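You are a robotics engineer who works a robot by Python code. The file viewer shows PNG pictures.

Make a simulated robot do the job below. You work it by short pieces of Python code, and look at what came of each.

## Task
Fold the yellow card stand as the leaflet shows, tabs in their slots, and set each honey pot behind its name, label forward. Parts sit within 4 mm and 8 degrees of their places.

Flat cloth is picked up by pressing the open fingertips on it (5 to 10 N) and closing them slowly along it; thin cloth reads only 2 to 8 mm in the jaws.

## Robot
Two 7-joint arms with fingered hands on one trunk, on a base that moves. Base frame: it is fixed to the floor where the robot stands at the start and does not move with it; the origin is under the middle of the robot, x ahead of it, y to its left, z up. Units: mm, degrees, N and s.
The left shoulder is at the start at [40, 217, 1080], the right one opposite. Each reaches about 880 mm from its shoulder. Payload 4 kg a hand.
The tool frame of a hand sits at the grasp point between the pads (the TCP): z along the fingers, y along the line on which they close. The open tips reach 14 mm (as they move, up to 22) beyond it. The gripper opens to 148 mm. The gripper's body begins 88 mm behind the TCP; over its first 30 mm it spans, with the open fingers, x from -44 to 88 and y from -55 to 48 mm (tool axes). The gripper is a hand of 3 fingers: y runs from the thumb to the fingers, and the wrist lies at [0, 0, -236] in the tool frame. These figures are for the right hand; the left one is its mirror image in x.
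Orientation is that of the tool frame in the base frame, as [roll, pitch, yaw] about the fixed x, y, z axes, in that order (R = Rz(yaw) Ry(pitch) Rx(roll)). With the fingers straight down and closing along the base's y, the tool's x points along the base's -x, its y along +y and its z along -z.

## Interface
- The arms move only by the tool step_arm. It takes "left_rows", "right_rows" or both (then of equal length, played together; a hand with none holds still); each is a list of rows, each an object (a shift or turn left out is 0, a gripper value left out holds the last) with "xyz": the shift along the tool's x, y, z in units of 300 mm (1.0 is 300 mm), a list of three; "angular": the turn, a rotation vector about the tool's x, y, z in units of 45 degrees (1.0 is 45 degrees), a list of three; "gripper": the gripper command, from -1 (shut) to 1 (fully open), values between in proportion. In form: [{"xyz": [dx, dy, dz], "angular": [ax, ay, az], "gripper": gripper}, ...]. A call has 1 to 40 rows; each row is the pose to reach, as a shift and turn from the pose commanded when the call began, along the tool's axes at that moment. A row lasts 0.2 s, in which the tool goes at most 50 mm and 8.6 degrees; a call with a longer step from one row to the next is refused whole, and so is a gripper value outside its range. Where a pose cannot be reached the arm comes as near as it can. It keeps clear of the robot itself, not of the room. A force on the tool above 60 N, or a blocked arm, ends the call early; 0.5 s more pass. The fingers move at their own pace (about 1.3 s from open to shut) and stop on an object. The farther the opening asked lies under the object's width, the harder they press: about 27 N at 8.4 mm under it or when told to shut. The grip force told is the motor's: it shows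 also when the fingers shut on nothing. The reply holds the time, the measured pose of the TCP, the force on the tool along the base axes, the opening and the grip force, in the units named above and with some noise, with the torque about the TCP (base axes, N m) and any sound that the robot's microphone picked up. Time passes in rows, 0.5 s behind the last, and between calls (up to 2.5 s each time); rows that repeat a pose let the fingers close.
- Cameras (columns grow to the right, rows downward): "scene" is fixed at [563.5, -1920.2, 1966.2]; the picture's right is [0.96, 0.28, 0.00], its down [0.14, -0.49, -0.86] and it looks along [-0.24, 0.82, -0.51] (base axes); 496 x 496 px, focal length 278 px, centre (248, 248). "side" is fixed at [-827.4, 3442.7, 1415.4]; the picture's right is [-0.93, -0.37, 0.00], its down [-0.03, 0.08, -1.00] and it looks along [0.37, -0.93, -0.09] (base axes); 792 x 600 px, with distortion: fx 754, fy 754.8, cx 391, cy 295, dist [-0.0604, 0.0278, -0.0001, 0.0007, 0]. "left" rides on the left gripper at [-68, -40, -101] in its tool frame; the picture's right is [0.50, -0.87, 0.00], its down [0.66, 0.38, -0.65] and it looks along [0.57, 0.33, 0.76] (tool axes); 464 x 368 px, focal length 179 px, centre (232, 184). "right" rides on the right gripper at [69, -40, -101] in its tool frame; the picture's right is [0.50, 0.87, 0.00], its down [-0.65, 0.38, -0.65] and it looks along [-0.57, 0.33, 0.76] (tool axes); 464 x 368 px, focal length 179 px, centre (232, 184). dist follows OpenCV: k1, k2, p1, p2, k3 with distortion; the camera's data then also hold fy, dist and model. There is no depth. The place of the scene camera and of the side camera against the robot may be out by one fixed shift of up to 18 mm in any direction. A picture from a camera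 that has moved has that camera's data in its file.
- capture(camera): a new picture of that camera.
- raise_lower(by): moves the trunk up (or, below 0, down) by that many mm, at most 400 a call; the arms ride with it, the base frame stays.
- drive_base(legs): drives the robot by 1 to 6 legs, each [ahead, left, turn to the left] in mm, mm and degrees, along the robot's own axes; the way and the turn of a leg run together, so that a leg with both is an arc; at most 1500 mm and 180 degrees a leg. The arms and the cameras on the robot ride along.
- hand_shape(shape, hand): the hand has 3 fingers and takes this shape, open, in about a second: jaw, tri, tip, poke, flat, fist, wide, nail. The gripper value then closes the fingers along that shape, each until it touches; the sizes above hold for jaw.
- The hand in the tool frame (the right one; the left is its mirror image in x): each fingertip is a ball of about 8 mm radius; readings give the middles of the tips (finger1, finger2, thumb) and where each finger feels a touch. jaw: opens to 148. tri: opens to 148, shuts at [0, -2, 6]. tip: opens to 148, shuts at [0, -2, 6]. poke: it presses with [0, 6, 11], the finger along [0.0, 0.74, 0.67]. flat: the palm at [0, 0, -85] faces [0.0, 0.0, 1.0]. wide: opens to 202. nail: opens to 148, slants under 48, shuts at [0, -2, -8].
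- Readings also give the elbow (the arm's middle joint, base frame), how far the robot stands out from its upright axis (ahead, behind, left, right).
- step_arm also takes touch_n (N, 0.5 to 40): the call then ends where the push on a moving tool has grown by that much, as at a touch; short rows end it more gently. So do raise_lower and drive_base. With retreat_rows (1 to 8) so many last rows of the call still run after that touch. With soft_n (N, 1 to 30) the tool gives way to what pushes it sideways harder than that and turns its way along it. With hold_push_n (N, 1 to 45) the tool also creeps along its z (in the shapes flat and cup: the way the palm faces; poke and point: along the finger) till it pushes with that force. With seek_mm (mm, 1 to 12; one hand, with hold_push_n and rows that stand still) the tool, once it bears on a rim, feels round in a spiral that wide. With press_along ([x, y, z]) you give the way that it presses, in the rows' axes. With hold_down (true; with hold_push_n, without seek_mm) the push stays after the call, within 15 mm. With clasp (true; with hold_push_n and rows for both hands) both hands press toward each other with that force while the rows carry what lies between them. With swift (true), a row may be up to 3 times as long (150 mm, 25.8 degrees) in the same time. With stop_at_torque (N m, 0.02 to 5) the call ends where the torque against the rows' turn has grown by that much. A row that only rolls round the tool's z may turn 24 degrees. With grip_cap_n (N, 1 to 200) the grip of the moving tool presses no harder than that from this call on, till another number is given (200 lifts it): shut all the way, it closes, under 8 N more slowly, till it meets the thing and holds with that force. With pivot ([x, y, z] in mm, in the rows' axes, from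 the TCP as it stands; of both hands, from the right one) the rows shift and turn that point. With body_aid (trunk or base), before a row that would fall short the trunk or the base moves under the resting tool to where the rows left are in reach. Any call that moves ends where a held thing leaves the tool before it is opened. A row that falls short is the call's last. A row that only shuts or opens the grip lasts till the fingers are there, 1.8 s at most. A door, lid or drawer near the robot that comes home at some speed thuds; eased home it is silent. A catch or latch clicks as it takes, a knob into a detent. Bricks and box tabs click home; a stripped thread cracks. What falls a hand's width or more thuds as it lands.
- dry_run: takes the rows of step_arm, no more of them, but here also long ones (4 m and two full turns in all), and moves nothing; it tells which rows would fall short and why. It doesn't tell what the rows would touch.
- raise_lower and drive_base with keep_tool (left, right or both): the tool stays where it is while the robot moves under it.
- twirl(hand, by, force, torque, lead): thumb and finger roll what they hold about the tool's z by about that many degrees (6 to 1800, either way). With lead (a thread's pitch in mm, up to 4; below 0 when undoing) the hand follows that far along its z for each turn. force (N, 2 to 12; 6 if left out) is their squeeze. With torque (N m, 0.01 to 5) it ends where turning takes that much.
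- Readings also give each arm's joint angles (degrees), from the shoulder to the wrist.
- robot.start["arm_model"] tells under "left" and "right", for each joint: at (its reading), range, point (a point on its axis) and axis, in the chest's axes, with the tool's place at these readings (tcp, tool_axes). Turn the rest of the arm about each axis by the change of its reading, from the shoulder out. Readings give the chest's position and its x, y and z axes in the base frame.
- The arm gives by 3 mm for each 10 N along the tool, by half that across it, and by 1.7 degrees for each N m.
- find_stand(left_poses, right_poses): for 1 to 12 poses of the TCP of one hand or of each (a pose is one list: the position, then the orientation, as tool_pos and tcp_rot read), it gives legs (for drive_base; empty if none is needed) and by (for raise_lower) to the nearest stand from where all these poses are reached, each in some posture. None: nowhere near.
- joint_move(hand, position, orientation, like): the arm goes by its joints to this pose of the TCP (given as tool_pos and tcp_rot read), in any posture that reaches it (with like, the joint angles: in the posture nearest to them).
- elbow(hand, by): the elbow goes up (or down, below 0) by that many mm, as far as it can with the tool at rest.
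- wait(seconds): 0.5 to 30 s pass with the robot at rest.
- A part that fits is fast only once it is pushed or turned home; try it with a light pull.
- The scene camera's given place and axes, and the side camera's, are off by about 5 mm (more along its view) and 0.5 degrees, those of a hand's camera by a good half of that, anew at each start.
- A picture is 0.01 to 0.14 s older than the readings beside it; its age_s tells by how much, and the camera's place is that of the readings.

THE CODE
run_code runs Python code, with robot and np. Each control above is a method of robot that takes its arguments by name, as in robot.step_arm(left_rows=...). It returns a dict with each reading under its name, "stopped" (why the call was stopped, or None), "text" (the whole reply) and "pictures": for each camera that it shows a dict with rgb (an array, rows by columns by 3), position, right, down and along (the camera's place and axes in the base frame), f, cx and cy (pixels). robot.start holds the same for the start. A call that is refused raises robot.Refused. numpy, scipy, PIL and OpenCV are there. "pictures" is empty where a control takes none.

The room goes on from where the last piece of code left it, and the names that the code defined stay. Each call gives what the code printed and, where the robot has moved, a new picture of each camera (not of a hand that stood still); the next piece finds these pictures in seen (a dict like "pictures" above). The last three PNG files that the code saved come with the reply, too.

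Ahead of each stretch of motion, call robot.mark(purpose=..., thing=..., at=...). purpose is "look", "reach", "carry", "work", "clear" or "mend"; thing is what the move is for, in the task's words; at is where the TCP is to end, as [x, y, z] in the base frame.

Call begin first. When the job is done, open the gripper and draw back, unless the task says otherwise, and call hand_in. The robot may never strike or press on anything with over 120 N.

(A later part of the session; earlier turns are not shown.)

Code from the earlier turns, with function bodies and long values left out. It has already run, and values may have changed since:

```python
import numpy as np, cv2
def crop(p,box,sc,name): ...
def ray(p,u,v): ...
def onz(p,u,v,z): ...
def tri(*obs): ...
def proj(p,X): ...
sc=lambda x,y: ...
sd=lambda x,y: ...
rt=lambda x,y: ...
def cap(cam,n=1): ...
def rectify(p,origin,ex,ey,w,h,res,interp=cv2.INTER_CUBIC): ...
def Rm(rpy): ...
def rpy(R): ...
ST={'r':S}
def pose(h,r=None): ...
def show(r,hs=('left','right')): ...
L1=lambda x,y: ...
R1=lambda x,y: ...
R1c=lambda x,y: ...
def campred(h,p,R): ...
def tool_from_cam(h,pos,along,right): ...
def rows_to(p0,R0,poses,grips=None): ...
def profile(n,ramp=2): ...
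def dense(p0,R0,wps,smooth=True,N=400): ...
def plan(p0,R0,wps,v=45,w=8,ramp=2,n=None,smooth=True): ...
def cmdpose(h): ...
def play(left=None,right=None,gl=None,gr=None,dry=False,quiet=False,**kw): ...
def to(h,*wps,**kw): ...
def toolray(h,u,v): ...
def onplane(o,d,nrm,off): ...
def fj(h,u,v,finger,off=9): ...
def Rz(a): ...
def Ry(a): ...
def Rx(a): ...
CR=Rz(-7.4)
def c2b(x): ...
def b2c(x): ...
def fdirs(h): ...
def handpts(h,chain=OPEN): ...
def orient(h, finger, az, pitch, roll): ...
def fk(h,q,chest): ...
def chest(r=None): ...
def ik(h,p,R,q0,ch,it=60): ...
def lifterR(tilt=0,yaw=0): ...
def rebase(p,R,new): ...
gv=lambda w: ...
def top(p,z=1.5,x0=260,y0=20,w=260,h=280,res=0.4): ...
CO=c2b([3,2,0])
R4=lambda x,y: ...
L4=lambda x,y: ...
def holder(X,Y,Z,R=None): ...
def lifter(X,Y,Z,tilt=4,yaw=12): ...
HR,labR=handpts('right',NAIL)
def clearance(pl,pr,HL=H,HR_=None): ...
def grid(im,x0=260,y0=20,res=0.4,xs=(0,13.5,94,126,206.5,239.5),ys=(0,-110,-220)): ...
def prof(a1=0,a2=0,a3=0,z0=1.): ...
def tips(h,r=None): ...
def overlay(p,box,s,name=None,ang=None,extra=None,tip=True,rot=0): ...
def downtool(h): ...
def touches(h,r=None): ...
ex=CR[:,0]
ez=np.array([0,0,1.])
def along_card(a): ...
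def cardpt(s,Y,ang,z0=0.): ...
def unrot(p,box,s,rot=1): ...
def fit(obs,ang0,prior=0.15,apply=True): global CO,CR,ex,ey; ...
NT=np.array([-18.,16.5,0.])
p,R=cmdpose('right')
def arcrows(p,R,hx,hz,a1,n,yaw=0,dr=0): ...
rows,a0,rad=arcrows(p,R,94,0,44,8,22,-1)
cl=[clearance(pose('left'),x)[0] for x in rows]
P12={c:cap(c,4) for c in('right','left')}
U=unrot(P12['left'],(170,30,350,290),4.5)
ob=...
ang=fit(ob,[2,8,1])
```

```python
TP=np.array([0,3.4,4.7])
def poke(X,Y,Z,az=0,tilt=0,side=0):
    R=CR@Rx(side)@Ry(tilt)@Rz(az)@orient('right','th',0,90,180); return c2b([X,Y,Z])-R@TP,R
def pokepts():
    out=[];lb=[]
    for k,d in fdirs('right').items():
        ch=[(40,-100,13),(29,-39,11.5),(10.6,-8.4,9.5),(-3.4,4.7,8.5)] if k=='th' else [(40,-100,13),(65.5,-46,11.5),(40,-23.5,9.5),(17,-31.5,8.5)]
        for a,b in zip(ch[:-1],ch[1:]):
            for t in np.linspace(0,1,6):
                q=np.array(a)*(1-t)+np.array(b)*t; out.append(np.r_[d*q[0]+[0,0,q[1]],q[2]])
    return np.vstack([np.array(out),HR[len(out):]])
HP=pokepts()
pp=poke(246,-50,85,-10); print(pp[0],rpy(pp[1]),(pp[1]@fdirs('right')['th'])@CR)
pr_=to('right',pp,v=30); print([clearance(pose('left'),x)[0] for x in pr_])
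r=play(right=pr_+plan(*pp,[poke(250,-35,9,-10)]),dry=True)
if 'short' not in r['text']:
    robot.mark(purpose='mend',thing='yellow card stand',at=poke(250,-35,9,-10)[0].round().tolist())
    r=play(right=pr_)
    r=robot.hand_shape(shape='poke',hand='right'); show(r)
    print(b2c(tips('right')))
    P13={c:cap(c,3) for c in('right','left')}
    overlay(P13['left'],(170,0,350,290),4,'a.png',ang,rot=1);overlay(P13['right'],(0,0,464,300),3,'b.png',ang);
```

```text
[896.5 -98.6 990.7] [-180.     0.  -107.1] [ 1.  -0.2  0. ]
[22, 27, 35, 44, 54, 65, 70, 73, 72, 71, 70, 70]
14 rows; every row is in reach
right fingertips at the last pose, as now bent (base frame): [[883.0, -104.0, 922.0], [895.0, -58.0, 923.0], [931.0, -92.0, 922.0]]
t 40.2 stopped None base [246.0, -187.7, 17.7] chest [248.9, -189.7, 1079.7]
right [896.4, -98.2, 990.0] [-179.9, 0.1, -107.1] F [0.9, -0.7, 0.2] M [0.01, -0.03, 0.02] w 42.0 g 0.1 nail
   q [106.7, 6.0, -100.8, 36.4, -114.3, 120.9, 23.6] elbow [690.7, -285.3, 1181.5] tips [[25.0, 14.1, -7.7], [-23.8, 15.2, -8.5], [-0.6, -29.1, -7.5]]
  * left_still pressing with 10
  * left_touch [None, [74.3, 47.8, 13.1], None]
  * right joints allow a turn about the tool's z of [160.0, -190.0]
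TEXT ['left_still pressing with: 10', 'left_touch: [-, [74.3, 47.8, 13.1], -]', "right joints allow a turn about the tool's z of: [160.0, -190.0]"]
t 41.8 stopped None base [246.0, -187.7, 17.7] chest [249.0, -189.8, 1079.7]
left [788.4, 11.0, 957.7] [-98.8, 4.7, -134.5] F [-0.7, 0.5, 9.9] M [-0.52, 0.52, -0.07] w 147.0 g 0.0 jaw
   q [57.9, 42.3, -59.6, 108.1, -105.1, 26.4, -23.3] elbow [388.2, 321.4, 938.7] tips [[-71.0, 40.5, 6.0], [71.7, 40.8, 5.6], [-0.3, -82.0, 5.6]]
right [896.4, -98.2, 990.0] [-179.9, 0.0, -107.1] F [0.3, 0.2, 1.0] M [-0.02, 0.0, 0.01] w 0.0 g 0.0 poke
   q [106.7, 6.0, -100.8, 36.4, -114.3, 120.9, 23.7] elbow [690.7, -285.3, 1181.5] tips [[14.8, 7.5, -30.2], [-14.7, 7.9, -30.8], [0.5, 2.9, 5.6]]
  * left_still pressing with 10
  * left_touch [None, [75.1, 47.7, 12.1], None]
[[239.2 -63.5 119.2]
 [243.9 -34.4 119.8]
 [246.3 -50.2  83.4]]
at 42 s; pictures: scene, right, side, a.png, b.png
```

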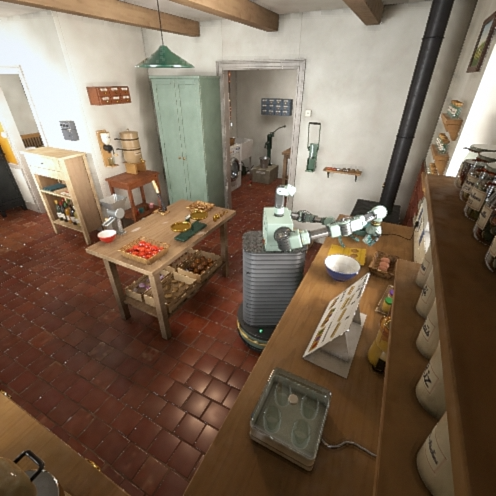

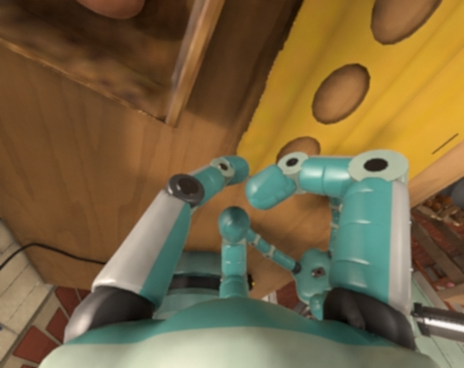

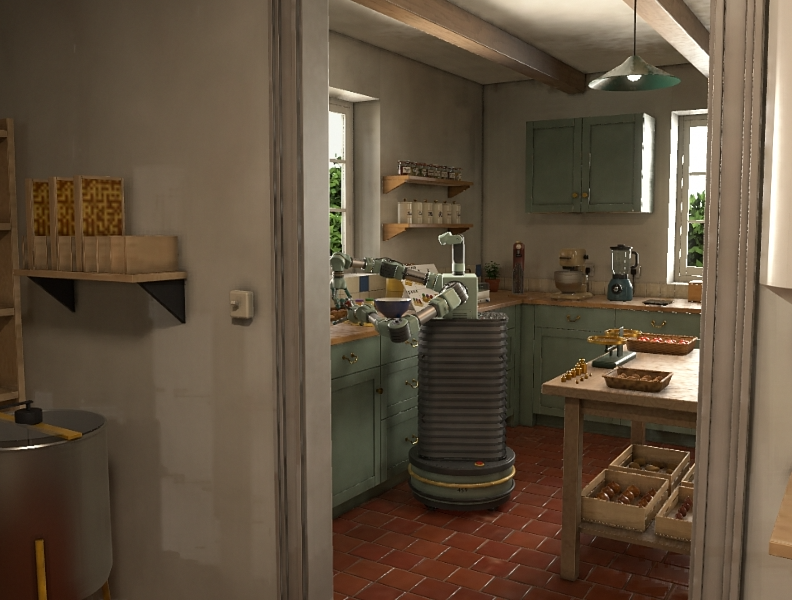

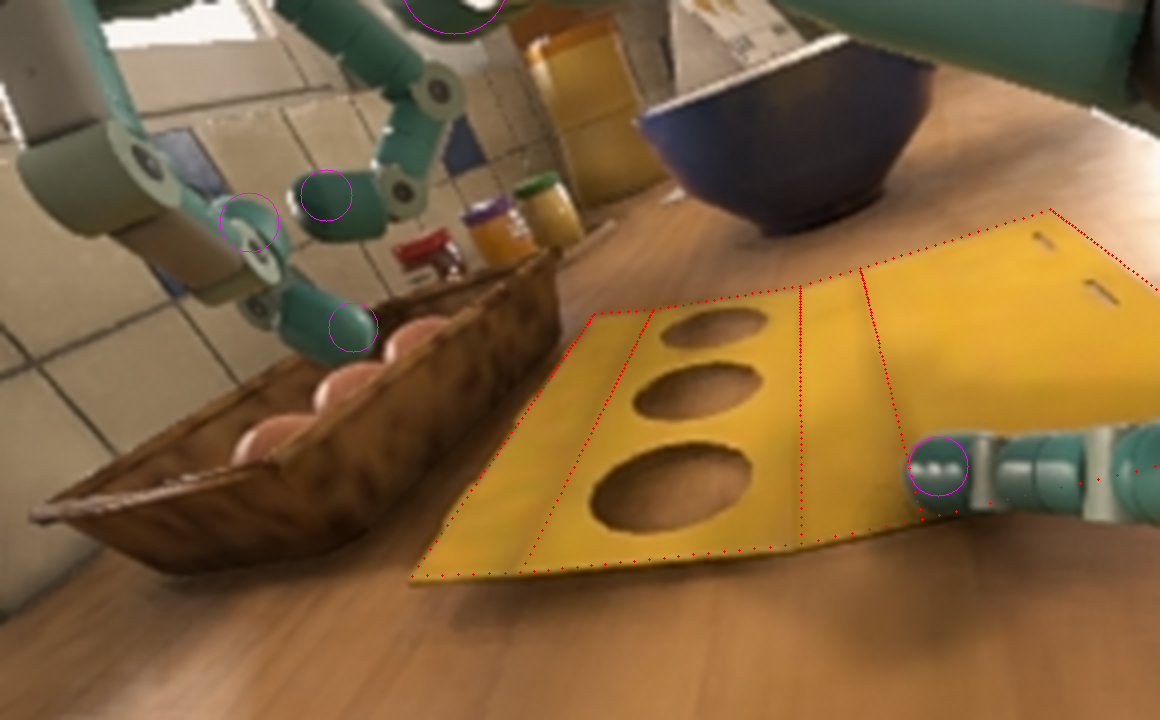

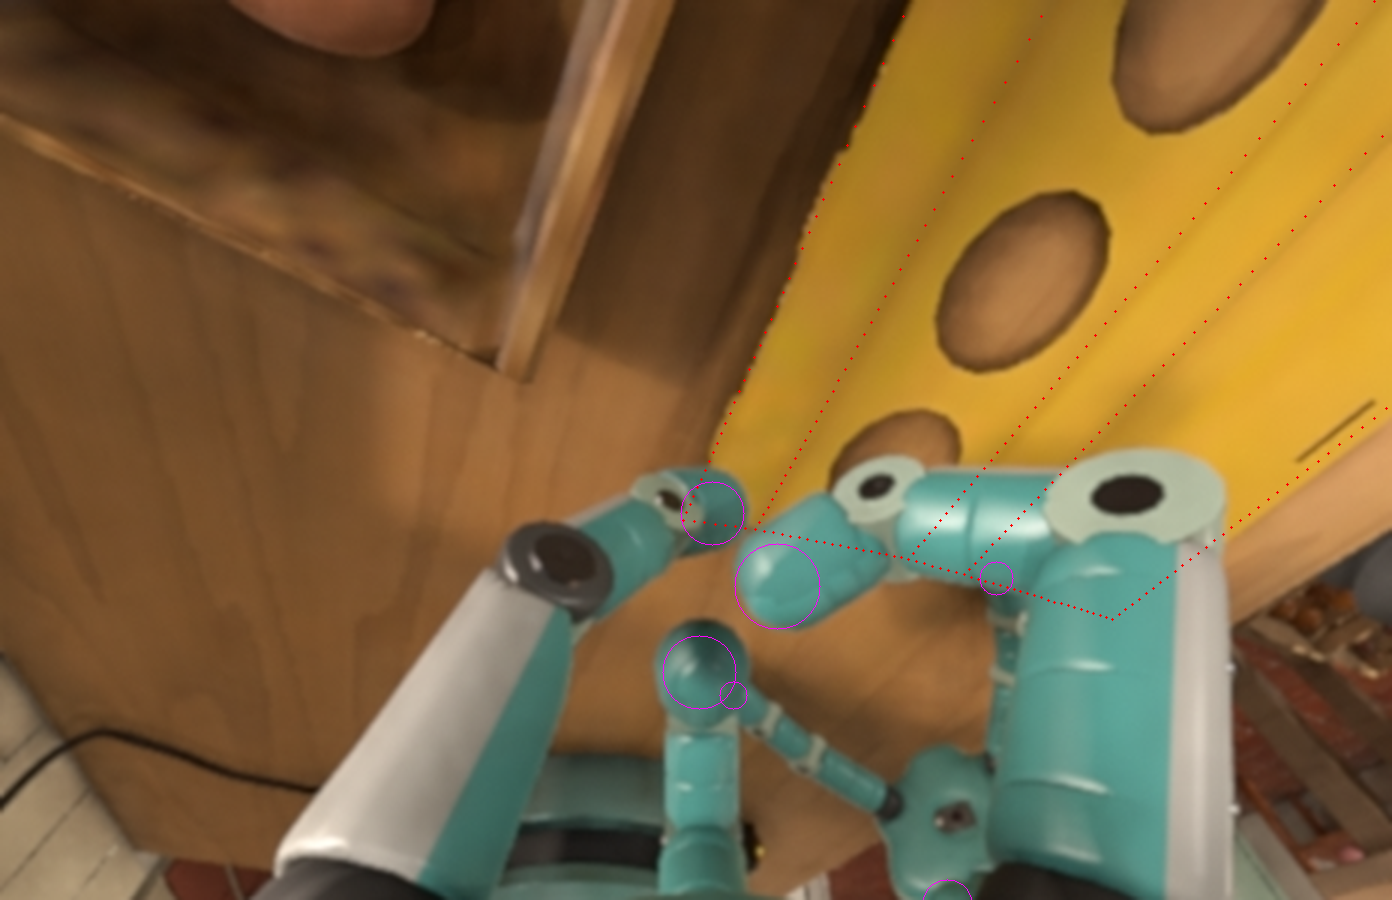

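```python
print('basket corner',b2c(onz(P13['right'],527/3,382/3,950)),b2c(onz(P13['right'],675/3,0,950)))
def polar(a,r,Y,cx=94,cz=0,**kw): return poke(cx+r*np.cos(np.radians(a)),Y,cz+r*np.sin(np.radians(a)),**kw)
TP=np.array([0,3.2,5.2])
p1=to('right',poke(251,-36,40,-10),poke(251,-36,10,-10),v=25,smooth=False)
p1+=[poke(247,-36,10,-10),poke(242,-36,10,-10),poke(239,-36,12,-10)]
for a,rr,Y in[(8,143.5,-37),(12,141,-41),(17,138,-49),(22,135,-59),(27,133,-69),(33,131,-76),(39,130,-80),(45,129.5,-80),(50,129,-80),(54,129,-80)]:
    p1.append(polar(a,rr,Y,az=-10))
print([clearance(pose('left'),x,HR_=HP)[0] for x in p1])
r=play(right=p1,dry=True)
if 'short' not in r['text']:
    robot.mark(purpose='work',thing='yellow card stand',at=p1[-1][0].round().tolist())
    r=play(right=p1+[p1[-1]]); show(r,['left'])
    print(b2c(tips('right')),b2c(tips('left'))); print(touches('right'),touches('left'))
    P14={c:cap(c,3) for c in('right','left')}
    overlay(P14['left'],(170,30,390,300),4,'a.png',(45,15,6),rot=1);overlay(P14['right'],(0,0,464,300),3,'b.png',(45,15,6));
```

```text
basket corner [300.  -50.8  49. ] [ 285.1 -133.9   49. ]
[70, 72, 75, 74, 73, 74, 70, 66, 63, 61, 59, 58, 53, 50, 44, 40, 35, 33, 32]
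19 rows; every row is in reach
right fingertips at the last pose, as now bent (base frame): [[806.0, -131.0, 1040.0], [815.0, -102.0, 1041.0], [815.0, -118.0, 1004.0]]
t 47.1 stopped None base [246.0, -187.7, 17.7] chest [249.6, -189.3, 1078.4]
right [817.3, -117.8, 1008.2] [-179.9, 0.0, -107.1] F [0.8, -0.9, 1.2] M [0.0, -0.03, 0.01] w 0.0 g 0.0 poke
   q [109.9, 19.2, -94.0, 71.8, -114.7, 121.3, 46.5] elbow [697.2, -371.2, 1199.2] tips [[17.7, 9.1, -33.0], [-16.9, 8.9, -33.0], [-0.5, -0.1, 6.2]]
  * left_still pressing with 10
  * left_touch [None, [75.2, 48.7, 12.2], None]
  * right_touch [None, None, [1.2, 6.2, 4.1]]
  * right joints allow a turn about the tool's z of [150.0, -220.0]
TEXT ['left_still pressing with: 10', 'left_touch: [-, [75.2, 48.7, 12.2], -]', 'right_touch: [-, -, [1.2, 6.2, 4.1]]', "right joints allow a turn about the tool's z of: [150.0, -220.0]"]
t 47.1 stopped None base [246.0, -187.7, 17.7] chest [249.6, -189.3, 1078.4]
left [788.4, 10.6, 957.9] [-98.8, 4.7, -134.5] F [-0.6, 1.1, 9.2] M [-0.46, 0.5, -0.07] w 147.1 g 0.0 jaw
   q [58.1, 42.4, -59.6, 108.1, -105.2, 26.6, -23.2] elbow [389.3, 320.5, 940.7] tips [[-71.0, 40.5, 6.0], [71.5, 40.9, 5.9], [-0.3, -82.0, 5.6]]
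  * left_still pressing with 10
  * left_touch [None, [75.2, 48.7, 12.2], None]
  * right_touch [None, None, [1.2, 6.2, 4.1]]
  * right joints allow a turn about the tool's z of [150.0, -220.0]
[[161.1 -95.3 140.2]
 [167.3 -61.2 140.2]
 [173.4 -79.  101. ]] [[173.4 103.4  21.9]
 [ 87.   -9.3   9.9]
 [139.2  28.4 136.8]]
[None, None, array([166.9, -79.5, 103.1])] [None, array([ 89.2, -14.7,   0.9]), None]
at 47 s; pictures: scene, right, side, a.png, b.png
```

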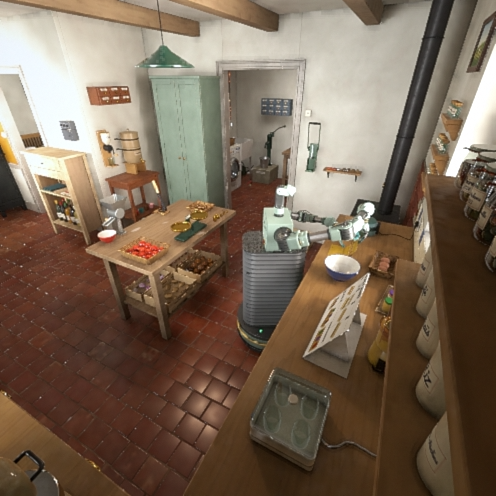

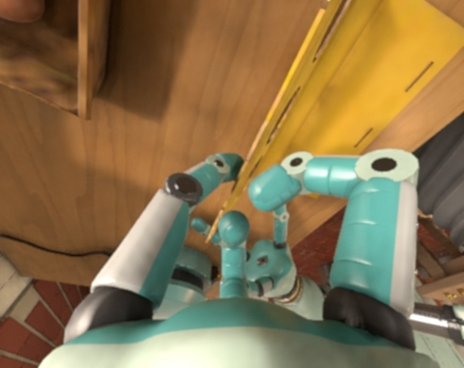

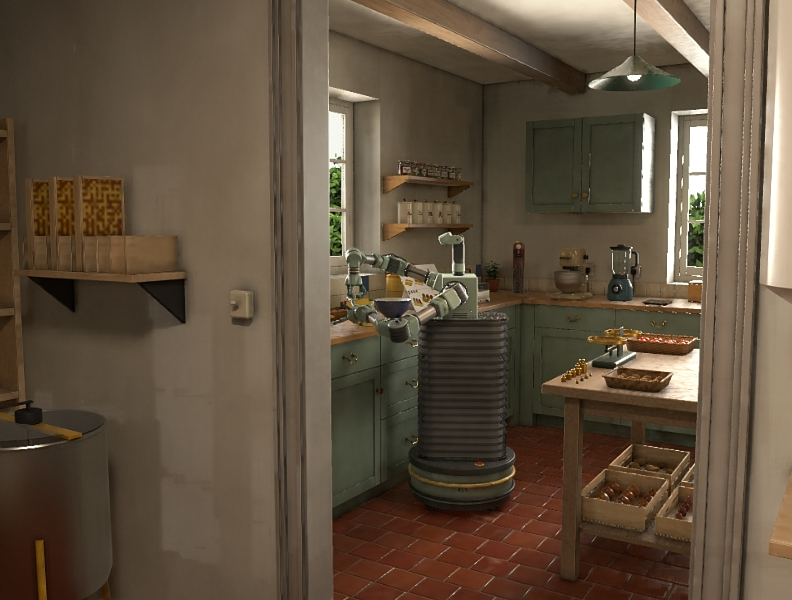

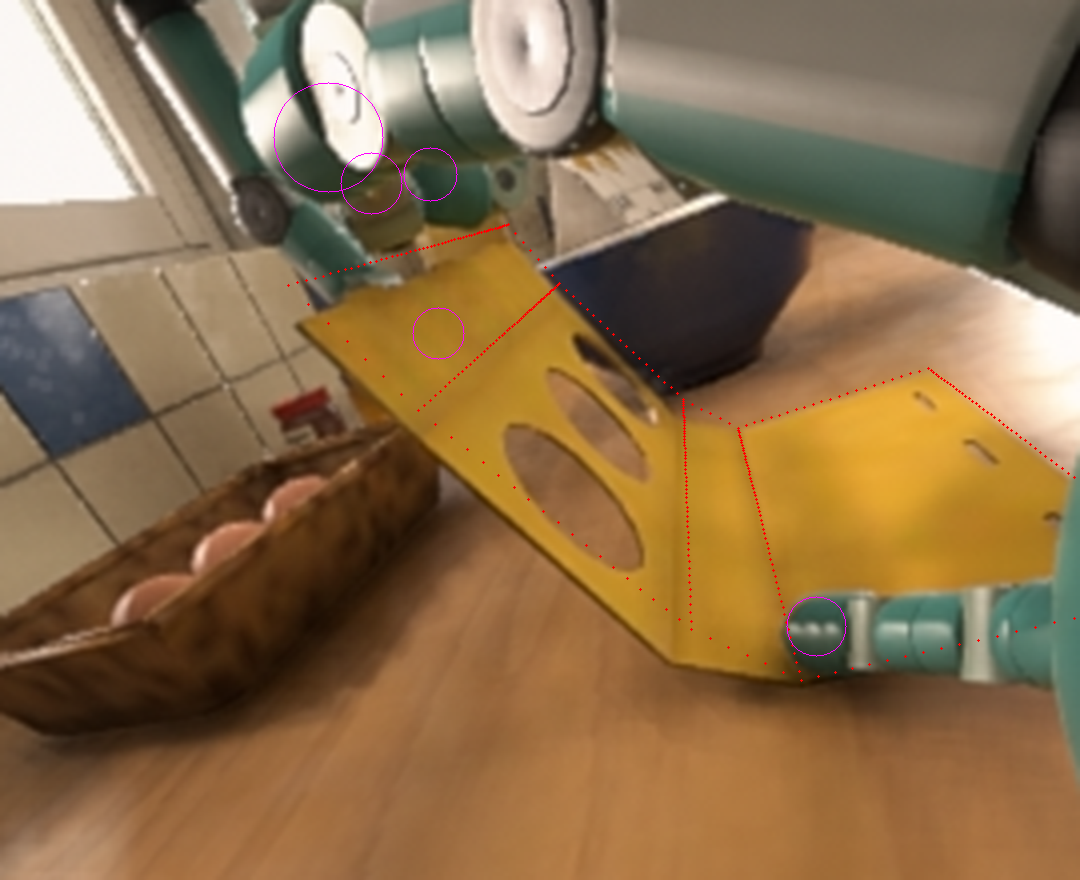

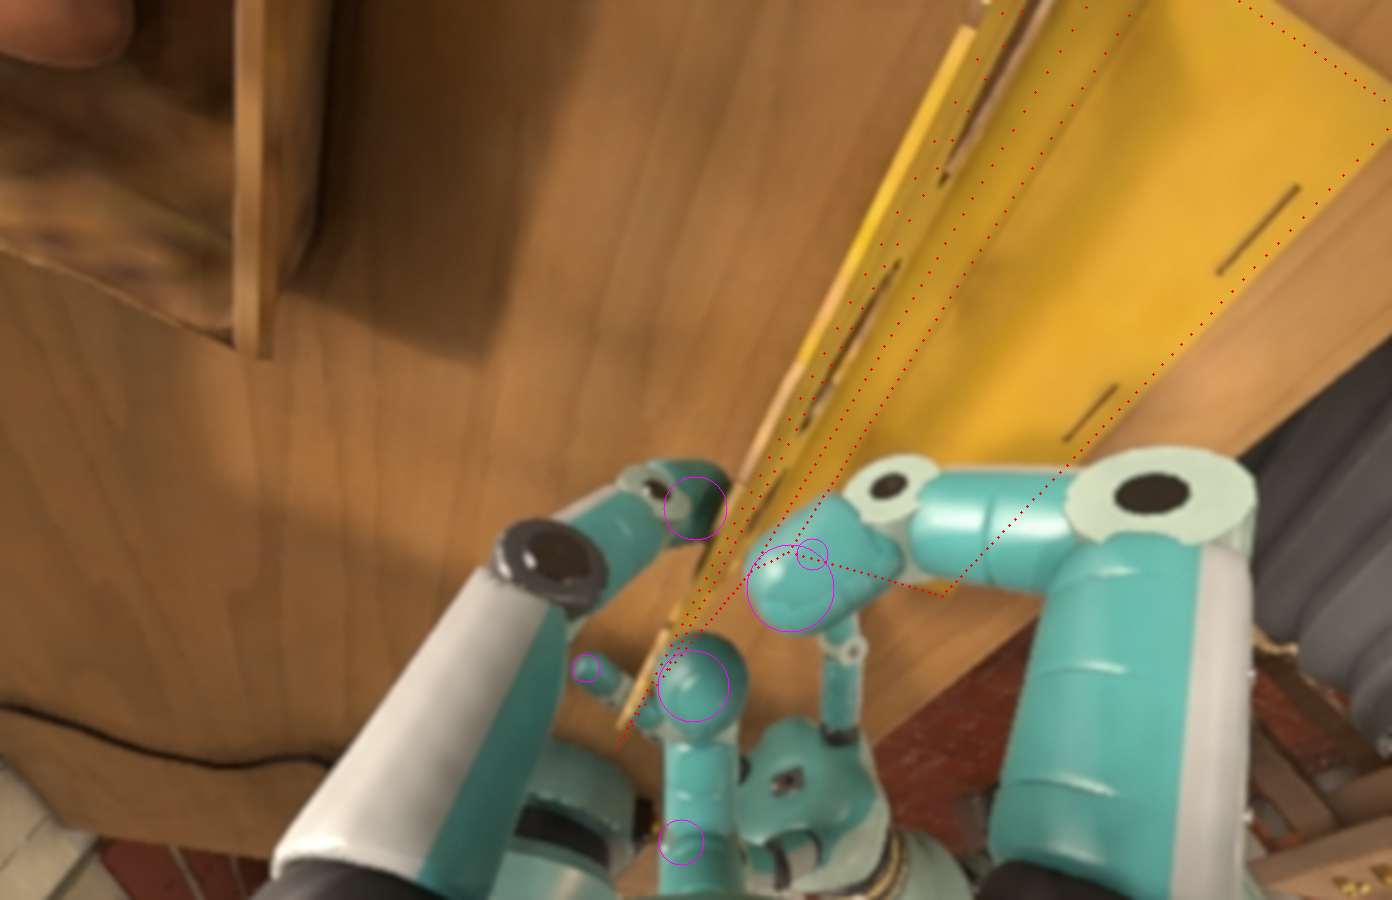

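```python
U=unrot(P14['left'],(170,30,390,300),4)
ob=[(U(300,322),'e',0),(U(674,660),'c2',0),(U(930,370),'f',-220),(U(502,234),'e',-220),(U(574,497),'hole',-40),(U(599,423),'hole',-110),(U(616,378),'hole',-180),(U(982,452),'slot',-110),(U(925,401),'slot',-180),(U(740,429),'c1',-220),(U(678,420),'c2',-220),
((P14['right'],625/3,728/3),'e',0),((P14['right'],1258/3,231/3),'slot',-180),((P14['right'],1091/3,413/3),'slot',-110)]
ang=fit(ob,[27,37,2]); print(prof(*ang),b2c(tips('left')),b2c(tips('right')))
r=ST['r']; print(r.get('right_mean force'))
overlay(P14['left'],(170,30,390,300),4,'a.png',ang,rot=1);
crop(P14['left'],(195,200,265,260),14,'b.png')
```

```text
shift [-0.3 -2.8 -0.1] angles [29.  32.  10.1] rms px 1.37
[[  0.    1. ]
 [ 94.    1. ]
 [122.   16.5]
 [161.1  86.9]
 [171.8 118.1]] [[173.5 106.5  21.9]
 [ 87.3  -6.3   9.9]
 [139.4  31.4 136.8]] [[161.5 -92.2 140.2]
 [167.7 -58.2 140.2]
 [173.8 -75.9 101. ]]
None
at 47 s; pictures: a.png, b.png
```

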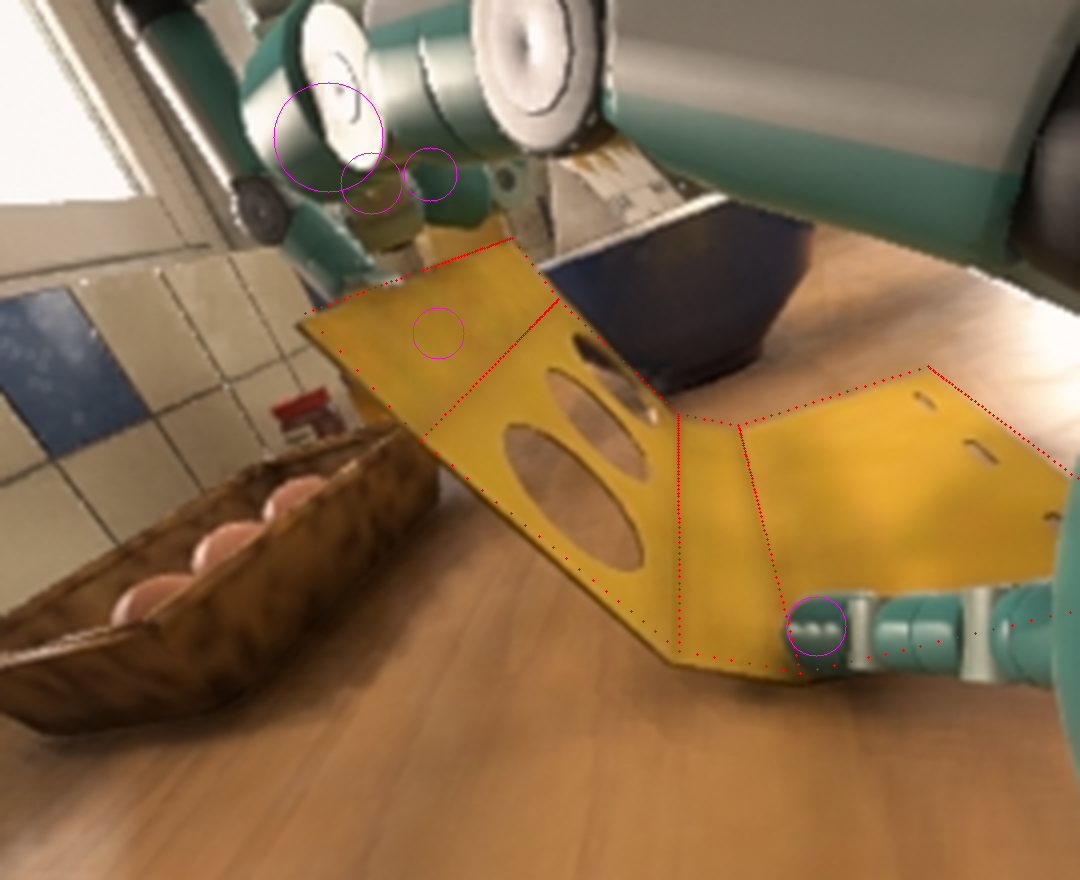

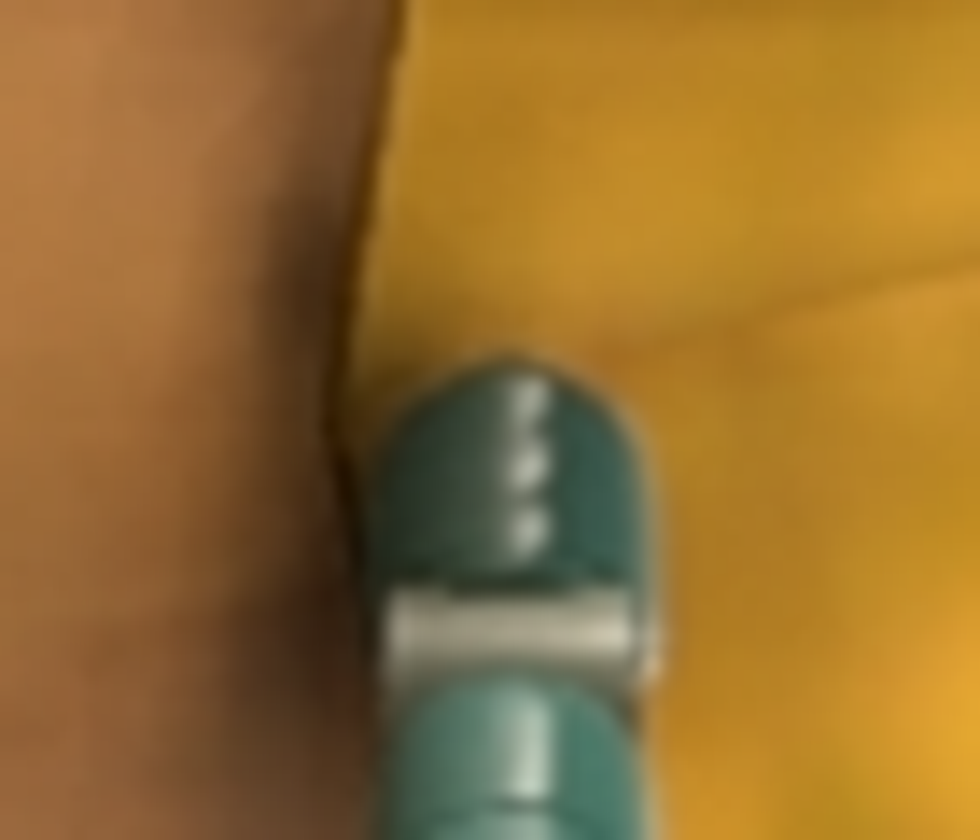

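```python
CO=CO+CR@[0,2.3,0]
TP=np.array([-0.3,0.5,6.])
c=b2c(pose('right')[0]+pose('right')[1]@TP); a0=np.degrees(np.arctan2(c[2],c[0]-94)); r0=np.hypot(c[2],c[0]-94); print(c,a0,r0)
p1=[polar(a0+(85-a0)*t,r0-1*t,c[1],az=-10) for t in profile(7,1)]
print([clearance(pose('left'),x,HR_=HP)[0] for x in p1])
robot.mark(purpose='work',thing='yellow card stand',at=p1[-1][0].round().tolist())
r=play(right=p1); show(r,['left'])
print(b2c(tips('right')),b2c(tips('left'))); print(touches('right'),touches('left'))
P15={c:cap(c,3) for c in('right','left')}
BL=(190,60,410,310)
overlay(P15['left'],BL,4.5,'a.png',(62,34,5),rot=1);overlay(P15['right'],(0,0,464,300),3,'b.png',(62,34,5));
```

```text
[173.1 -78.3 101.2] 51.97554526792154 128.46639826876438
[30, 33, 38, 44, 51, 58, 61]
t 48.9 stopped None base [246.0, -187.7, 17.7] chest [249.3, -189.1, 1078.5]
right [751.0, -110.3, 1033.1] [-179.8, 0.1, -107.1] F [0.6, 0.4, -0.3] M [0.0, -0.02, 0.0] w 0.0 g 0.1 poke
   q [112.4, 20.6, -89.6, 85.0, -113.0, 123.7, 58.2] elbow [691.8, -377.4, 1213.3] tips [[17.7, 9.1, -33.0], [-16.9, 8.9, -33.0], [-0.5, -0.1, 6.2]]
  * left_still pressing with 10
  * left_touch [None, [75.3, 48.1, 11.4], None]
  * right_touch [None, None, [0.4, 5.7, 7.4]]
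  * right joints allow a turn about the tool's z of [140.0, -230.0]
TEXT ['left_still pressing with: 10', 'left_touch: [-, [75.3, 48.1, 11.4], -]', 'right_touch: [-, -, [0.4, 5.7, 7.4]]', "right joints allow a turn about the tool's z of: [140.0, -230.0]"]
t 48.9 stopped None base [246.0, -187.7, 17.7] chest [249.3, -189.1, 1078.5]
left [788.4, 10.9, 958.1] [-98.9, 4.7, -134.5] F [-1.5, 2.4, 9.1] M [-0.42, 0.53, -0.19] w 147.9 g 0.0 jaw
   q [58.1, 42.3, -59.6, 108.1, -105.3, 26.5, -23.1] elbow [387.2, 321.1, 939.6] tips [[-71.0, 40.5, 6.0], [71.5, 40.9, 5.9], [-0.3, -82.0, 5.6]]
  * left_still pressing with 10
  * left_touch [None, [75.3, 48.1, 11.4], None]
  * right_touch [None, None, [0.4, 5.7, 7.4]]
  * right joints allow a turn about the tool's z of [140.0, -230.0]
[[ 94.7 -95.4 165. ]
 [100.9 -61.4 165.1]
 [107.1 -79.1 125.9]] [[173.4 104.5  22.1]
 [ 87.3  -8.3  10.1]
 [139.5  29.4 137. ]]
[None, None, array([101.2, -78.9, 124.7])] [None, array([ 88.8, -13.4,   1.8]), None]
at 49 s; pictures: scene, right, side, a.png, b.png
```

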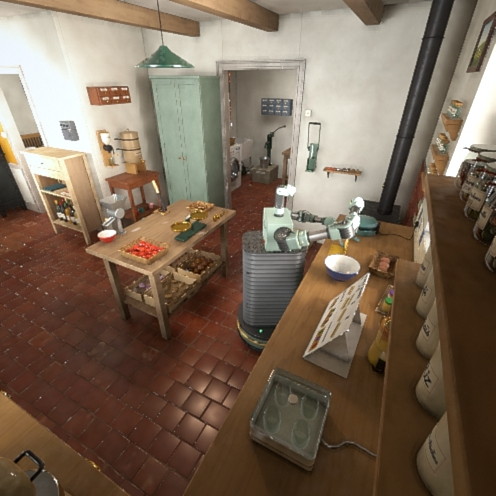

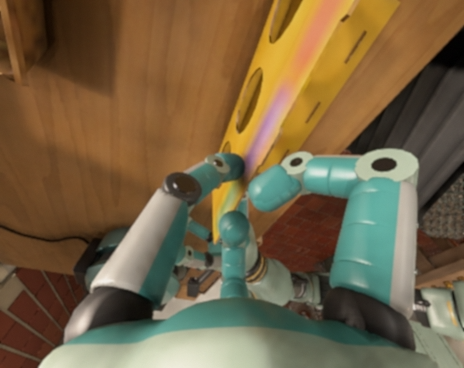

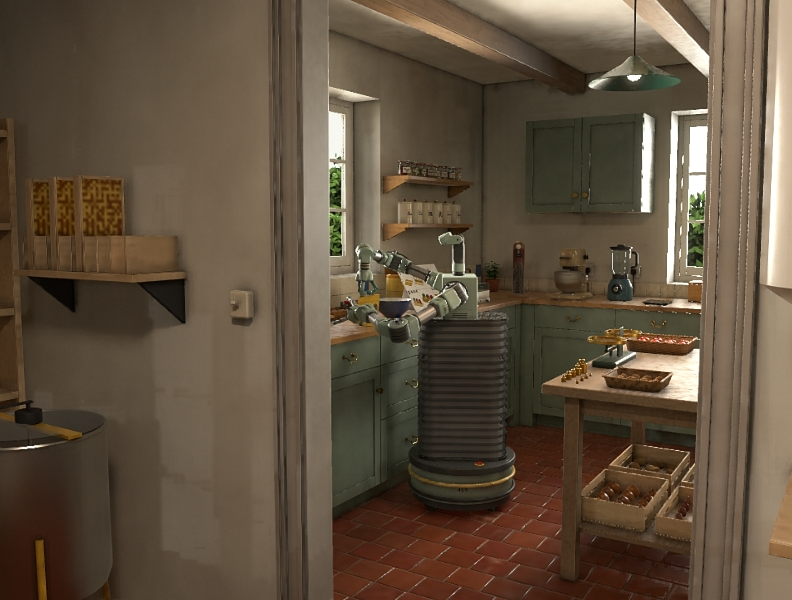

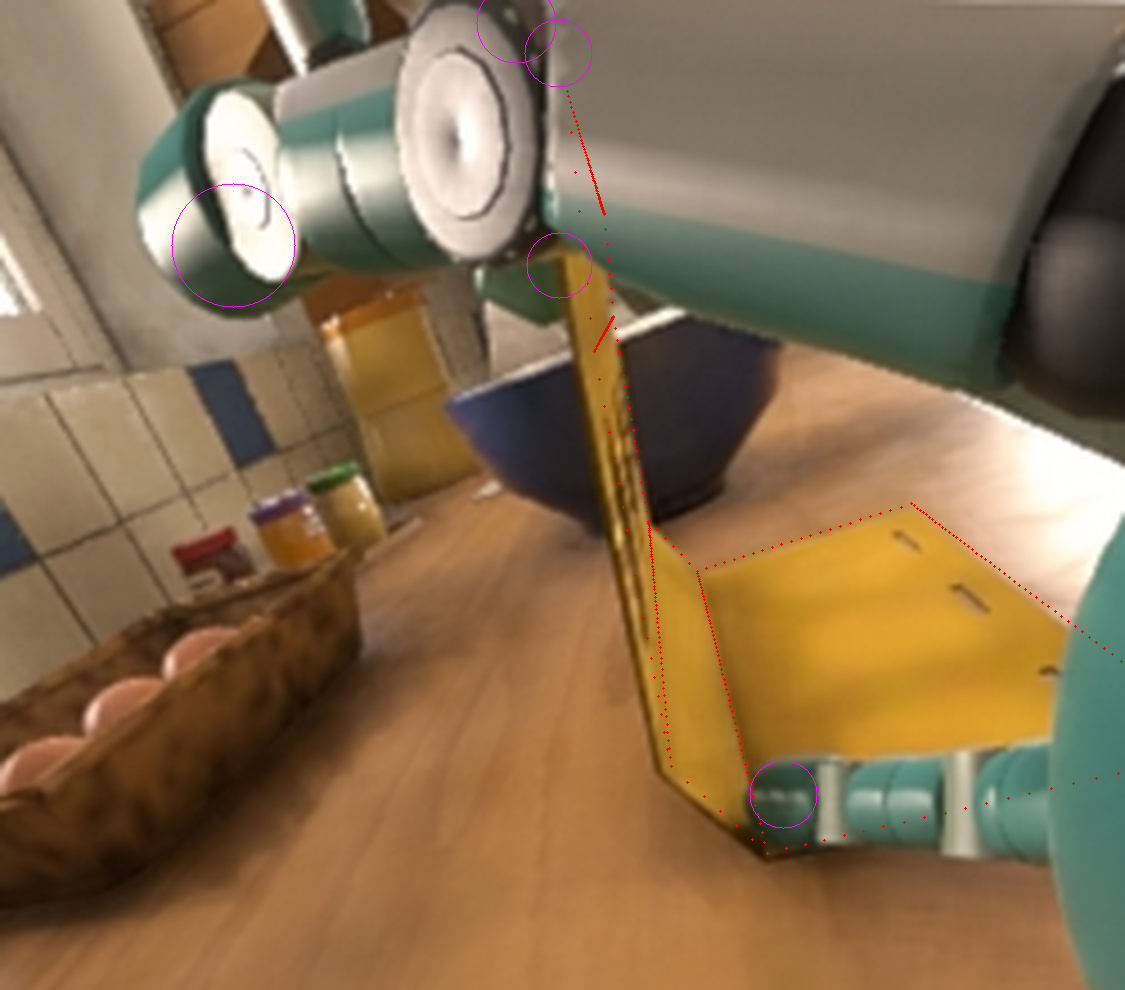

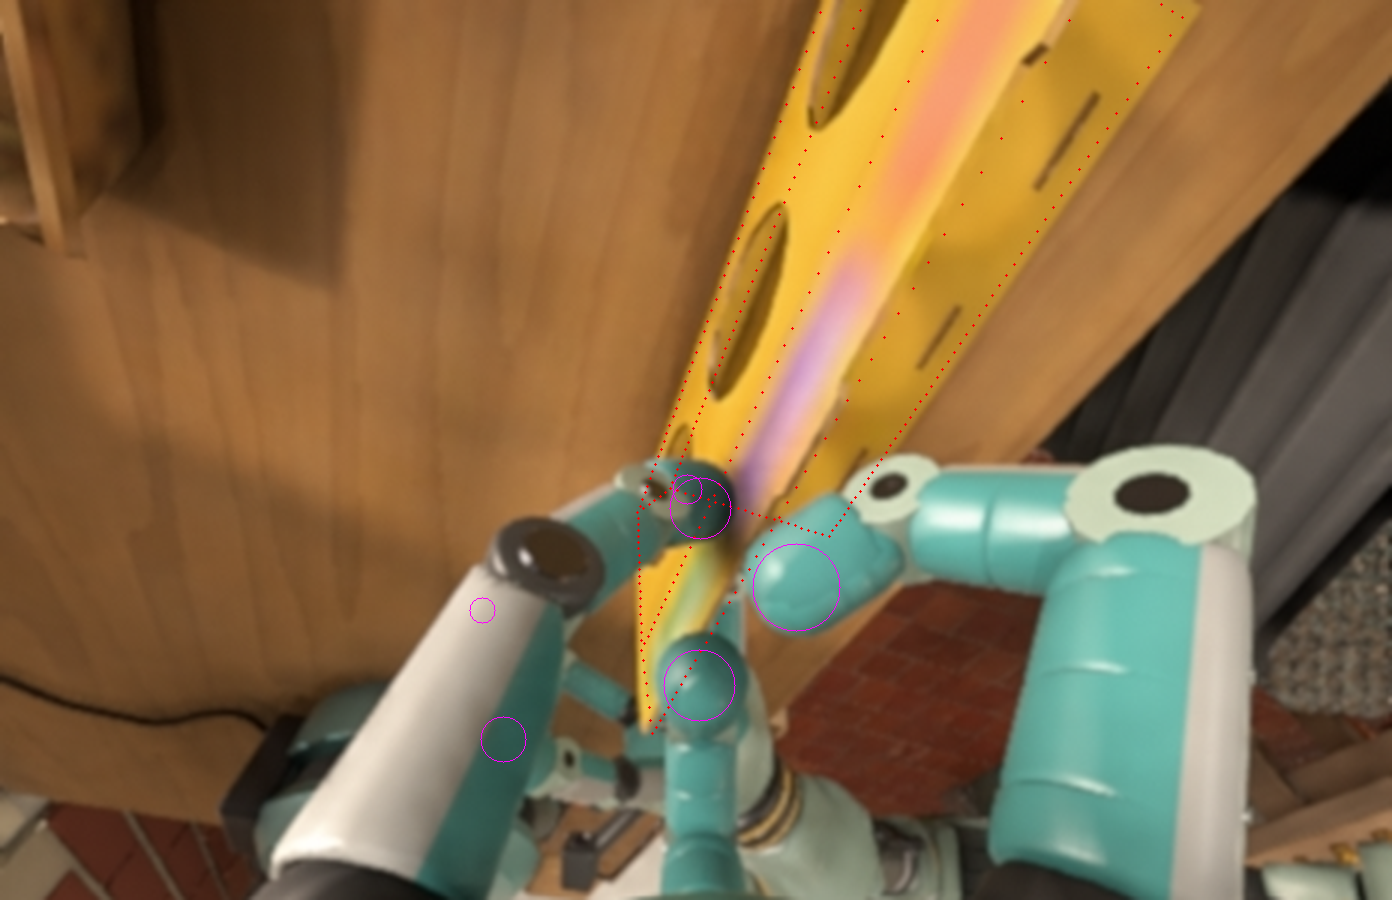

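```python
c=b2c(pose('right')[0]+pose('right')[1]@TP); a0=np.degrees(np.arctan2(c[2],c[0]-94)); r0=np.hypot(c[2],c[0]-94); print(c,a0,r0)
p1=[polar(a,r0,c[1],az=az) for a,az in[(88,-12),(94,-16),(100,-21),(106,-27)]]
c=b2c(p1[-1][0]+p1[-1][1]@TP); C2=(98.5,31.7); b0=np.degrees(np.arctan2(c[2]-C2[1],c[0]-C2[0])); r2=np.hypot(c[2]-C2[1],c[0]-C2[0]); print(b0,r2)
p1+=[polar(b,r2-1*i/5,c[1],C2[0],C2[1],az=az) for i,(b,az) in enumerate([(121,-34),(128,-41),(135,-48),(142,-54),(148,-58),(151,-60)])]
print([clearance(pose('left'),x,HR_=HP)[0] for x in p1])
r=play(right=p1,dry=True)
if 'short' not in r['text']:
    robot.mark(purpose='work',thing='yellow card stand',at=p1[-1][0].round().tolist())
    r=play(right=p1); show(r,['left'])
    print(b2c(tips('right')),b2c(tips('left'))); print(touches('right'),touches('left'))
    P16={c:cap(c,3) for c in('right','left')}
    BL=(190,160,400,330)
    overlay(P16['left'],BL,5.5,'a.png',(82,72,5),rot=1);overlay(P16['right'],(0,0,464,300),3,'b.png',(82,72,5));
```

```text
[106.4 -79.1 126.1] 84.37046277575973 126.70995092399505
113.63291290761292 98.34976080646929
[64, 68, 70, 72, 72, 71, 72, 73, 75, 76]
10 rows; every row is in reach
right fingertips at the last pose, as now bent (base frame): [[640.0, -97.0, 1018.0], [671.0, -84.0, 1018.0], [659.0, -98.0, 979.0]]
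t 51.5 stopped None base [246.0, -187.7, 17.7] chest [248.8, -188.9, 1076.9]
right [659.0, -97.0, 983.7] [179.6, 0.4, -157.4] F [-0.6, -0.6, 1.1] M [0.01, 0.0, -0.03] w 0.0 g 0.0 poke
   q [100.7, 19.3, -76.6, 106.2, -121.9, 128.8, 128.8] elbow [711.5, -367.6, 1149.5] tips [[17.7, 9.1, -33.0], [-16.9, 8.9, -33.0], [0.0, 0.7, 5.3]]
  * left_still pressing with 10
  * left_touch [None, [73.2, 45.6, 11.7], None]
  * right_touch [None, None, [4.9, 2.8, 15.1]]
  * right joints allow a turn about the tool's z of [70.0, -300.0]
TEXT ['left_still pressing with: 10', 'left_touch: [-, [73.2, 45.6, 11.7], -]', 'right_touch: [-, -, [4.9, 2.8, 15.1]]', "right joints allow a turn about the tool's z of: [70.0, -300.0]"]
t 51.5 stopped None base [246.0, -187.7, 17.7] chest [248.8, -188.9, 1076.9]
left [788.1, 10.6, 958.0] [-98.8, 4.8, -134.6] F [-0.1, 0.9, 9.6] M [-0.48, 0.52, -0.09] w 147.4 g 0.0 jaw
   q [58.1, 42.3, -59.6, 108.1, -105.3, 26.6, -23.1] elbow [387.2, 321.1, 939.6] tips [[-71.0, 40.5, 6.0], [71.5, 41.1, 5.1], [-0.3, -82.0, 5.6]]
  * left_still pressing with 10
  * left_touch [None, [73.2, 45.6, 11.7], None]
  * right_touch [None, None, [4.9, 2.8, 15.1]]
  * right joints allow a turn about the tool's z of [70.0, -300.0]
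[[ -6.1 -79.1 115.6]
 [ 24.1 -62.  115.9]
 [ 13.6 -77.2  77.4]] [[173.4 104.1  22.1]
 [ 86.4  -8.    9.8]
 [139.   29.  136.9]]
[None, None, array([  8.3, -77.7,  67.6])] [None, array([ 90.2, -12.6,   4.2]), None]
at 51 s; pictures: scene, right, side, a.png, b.png
```

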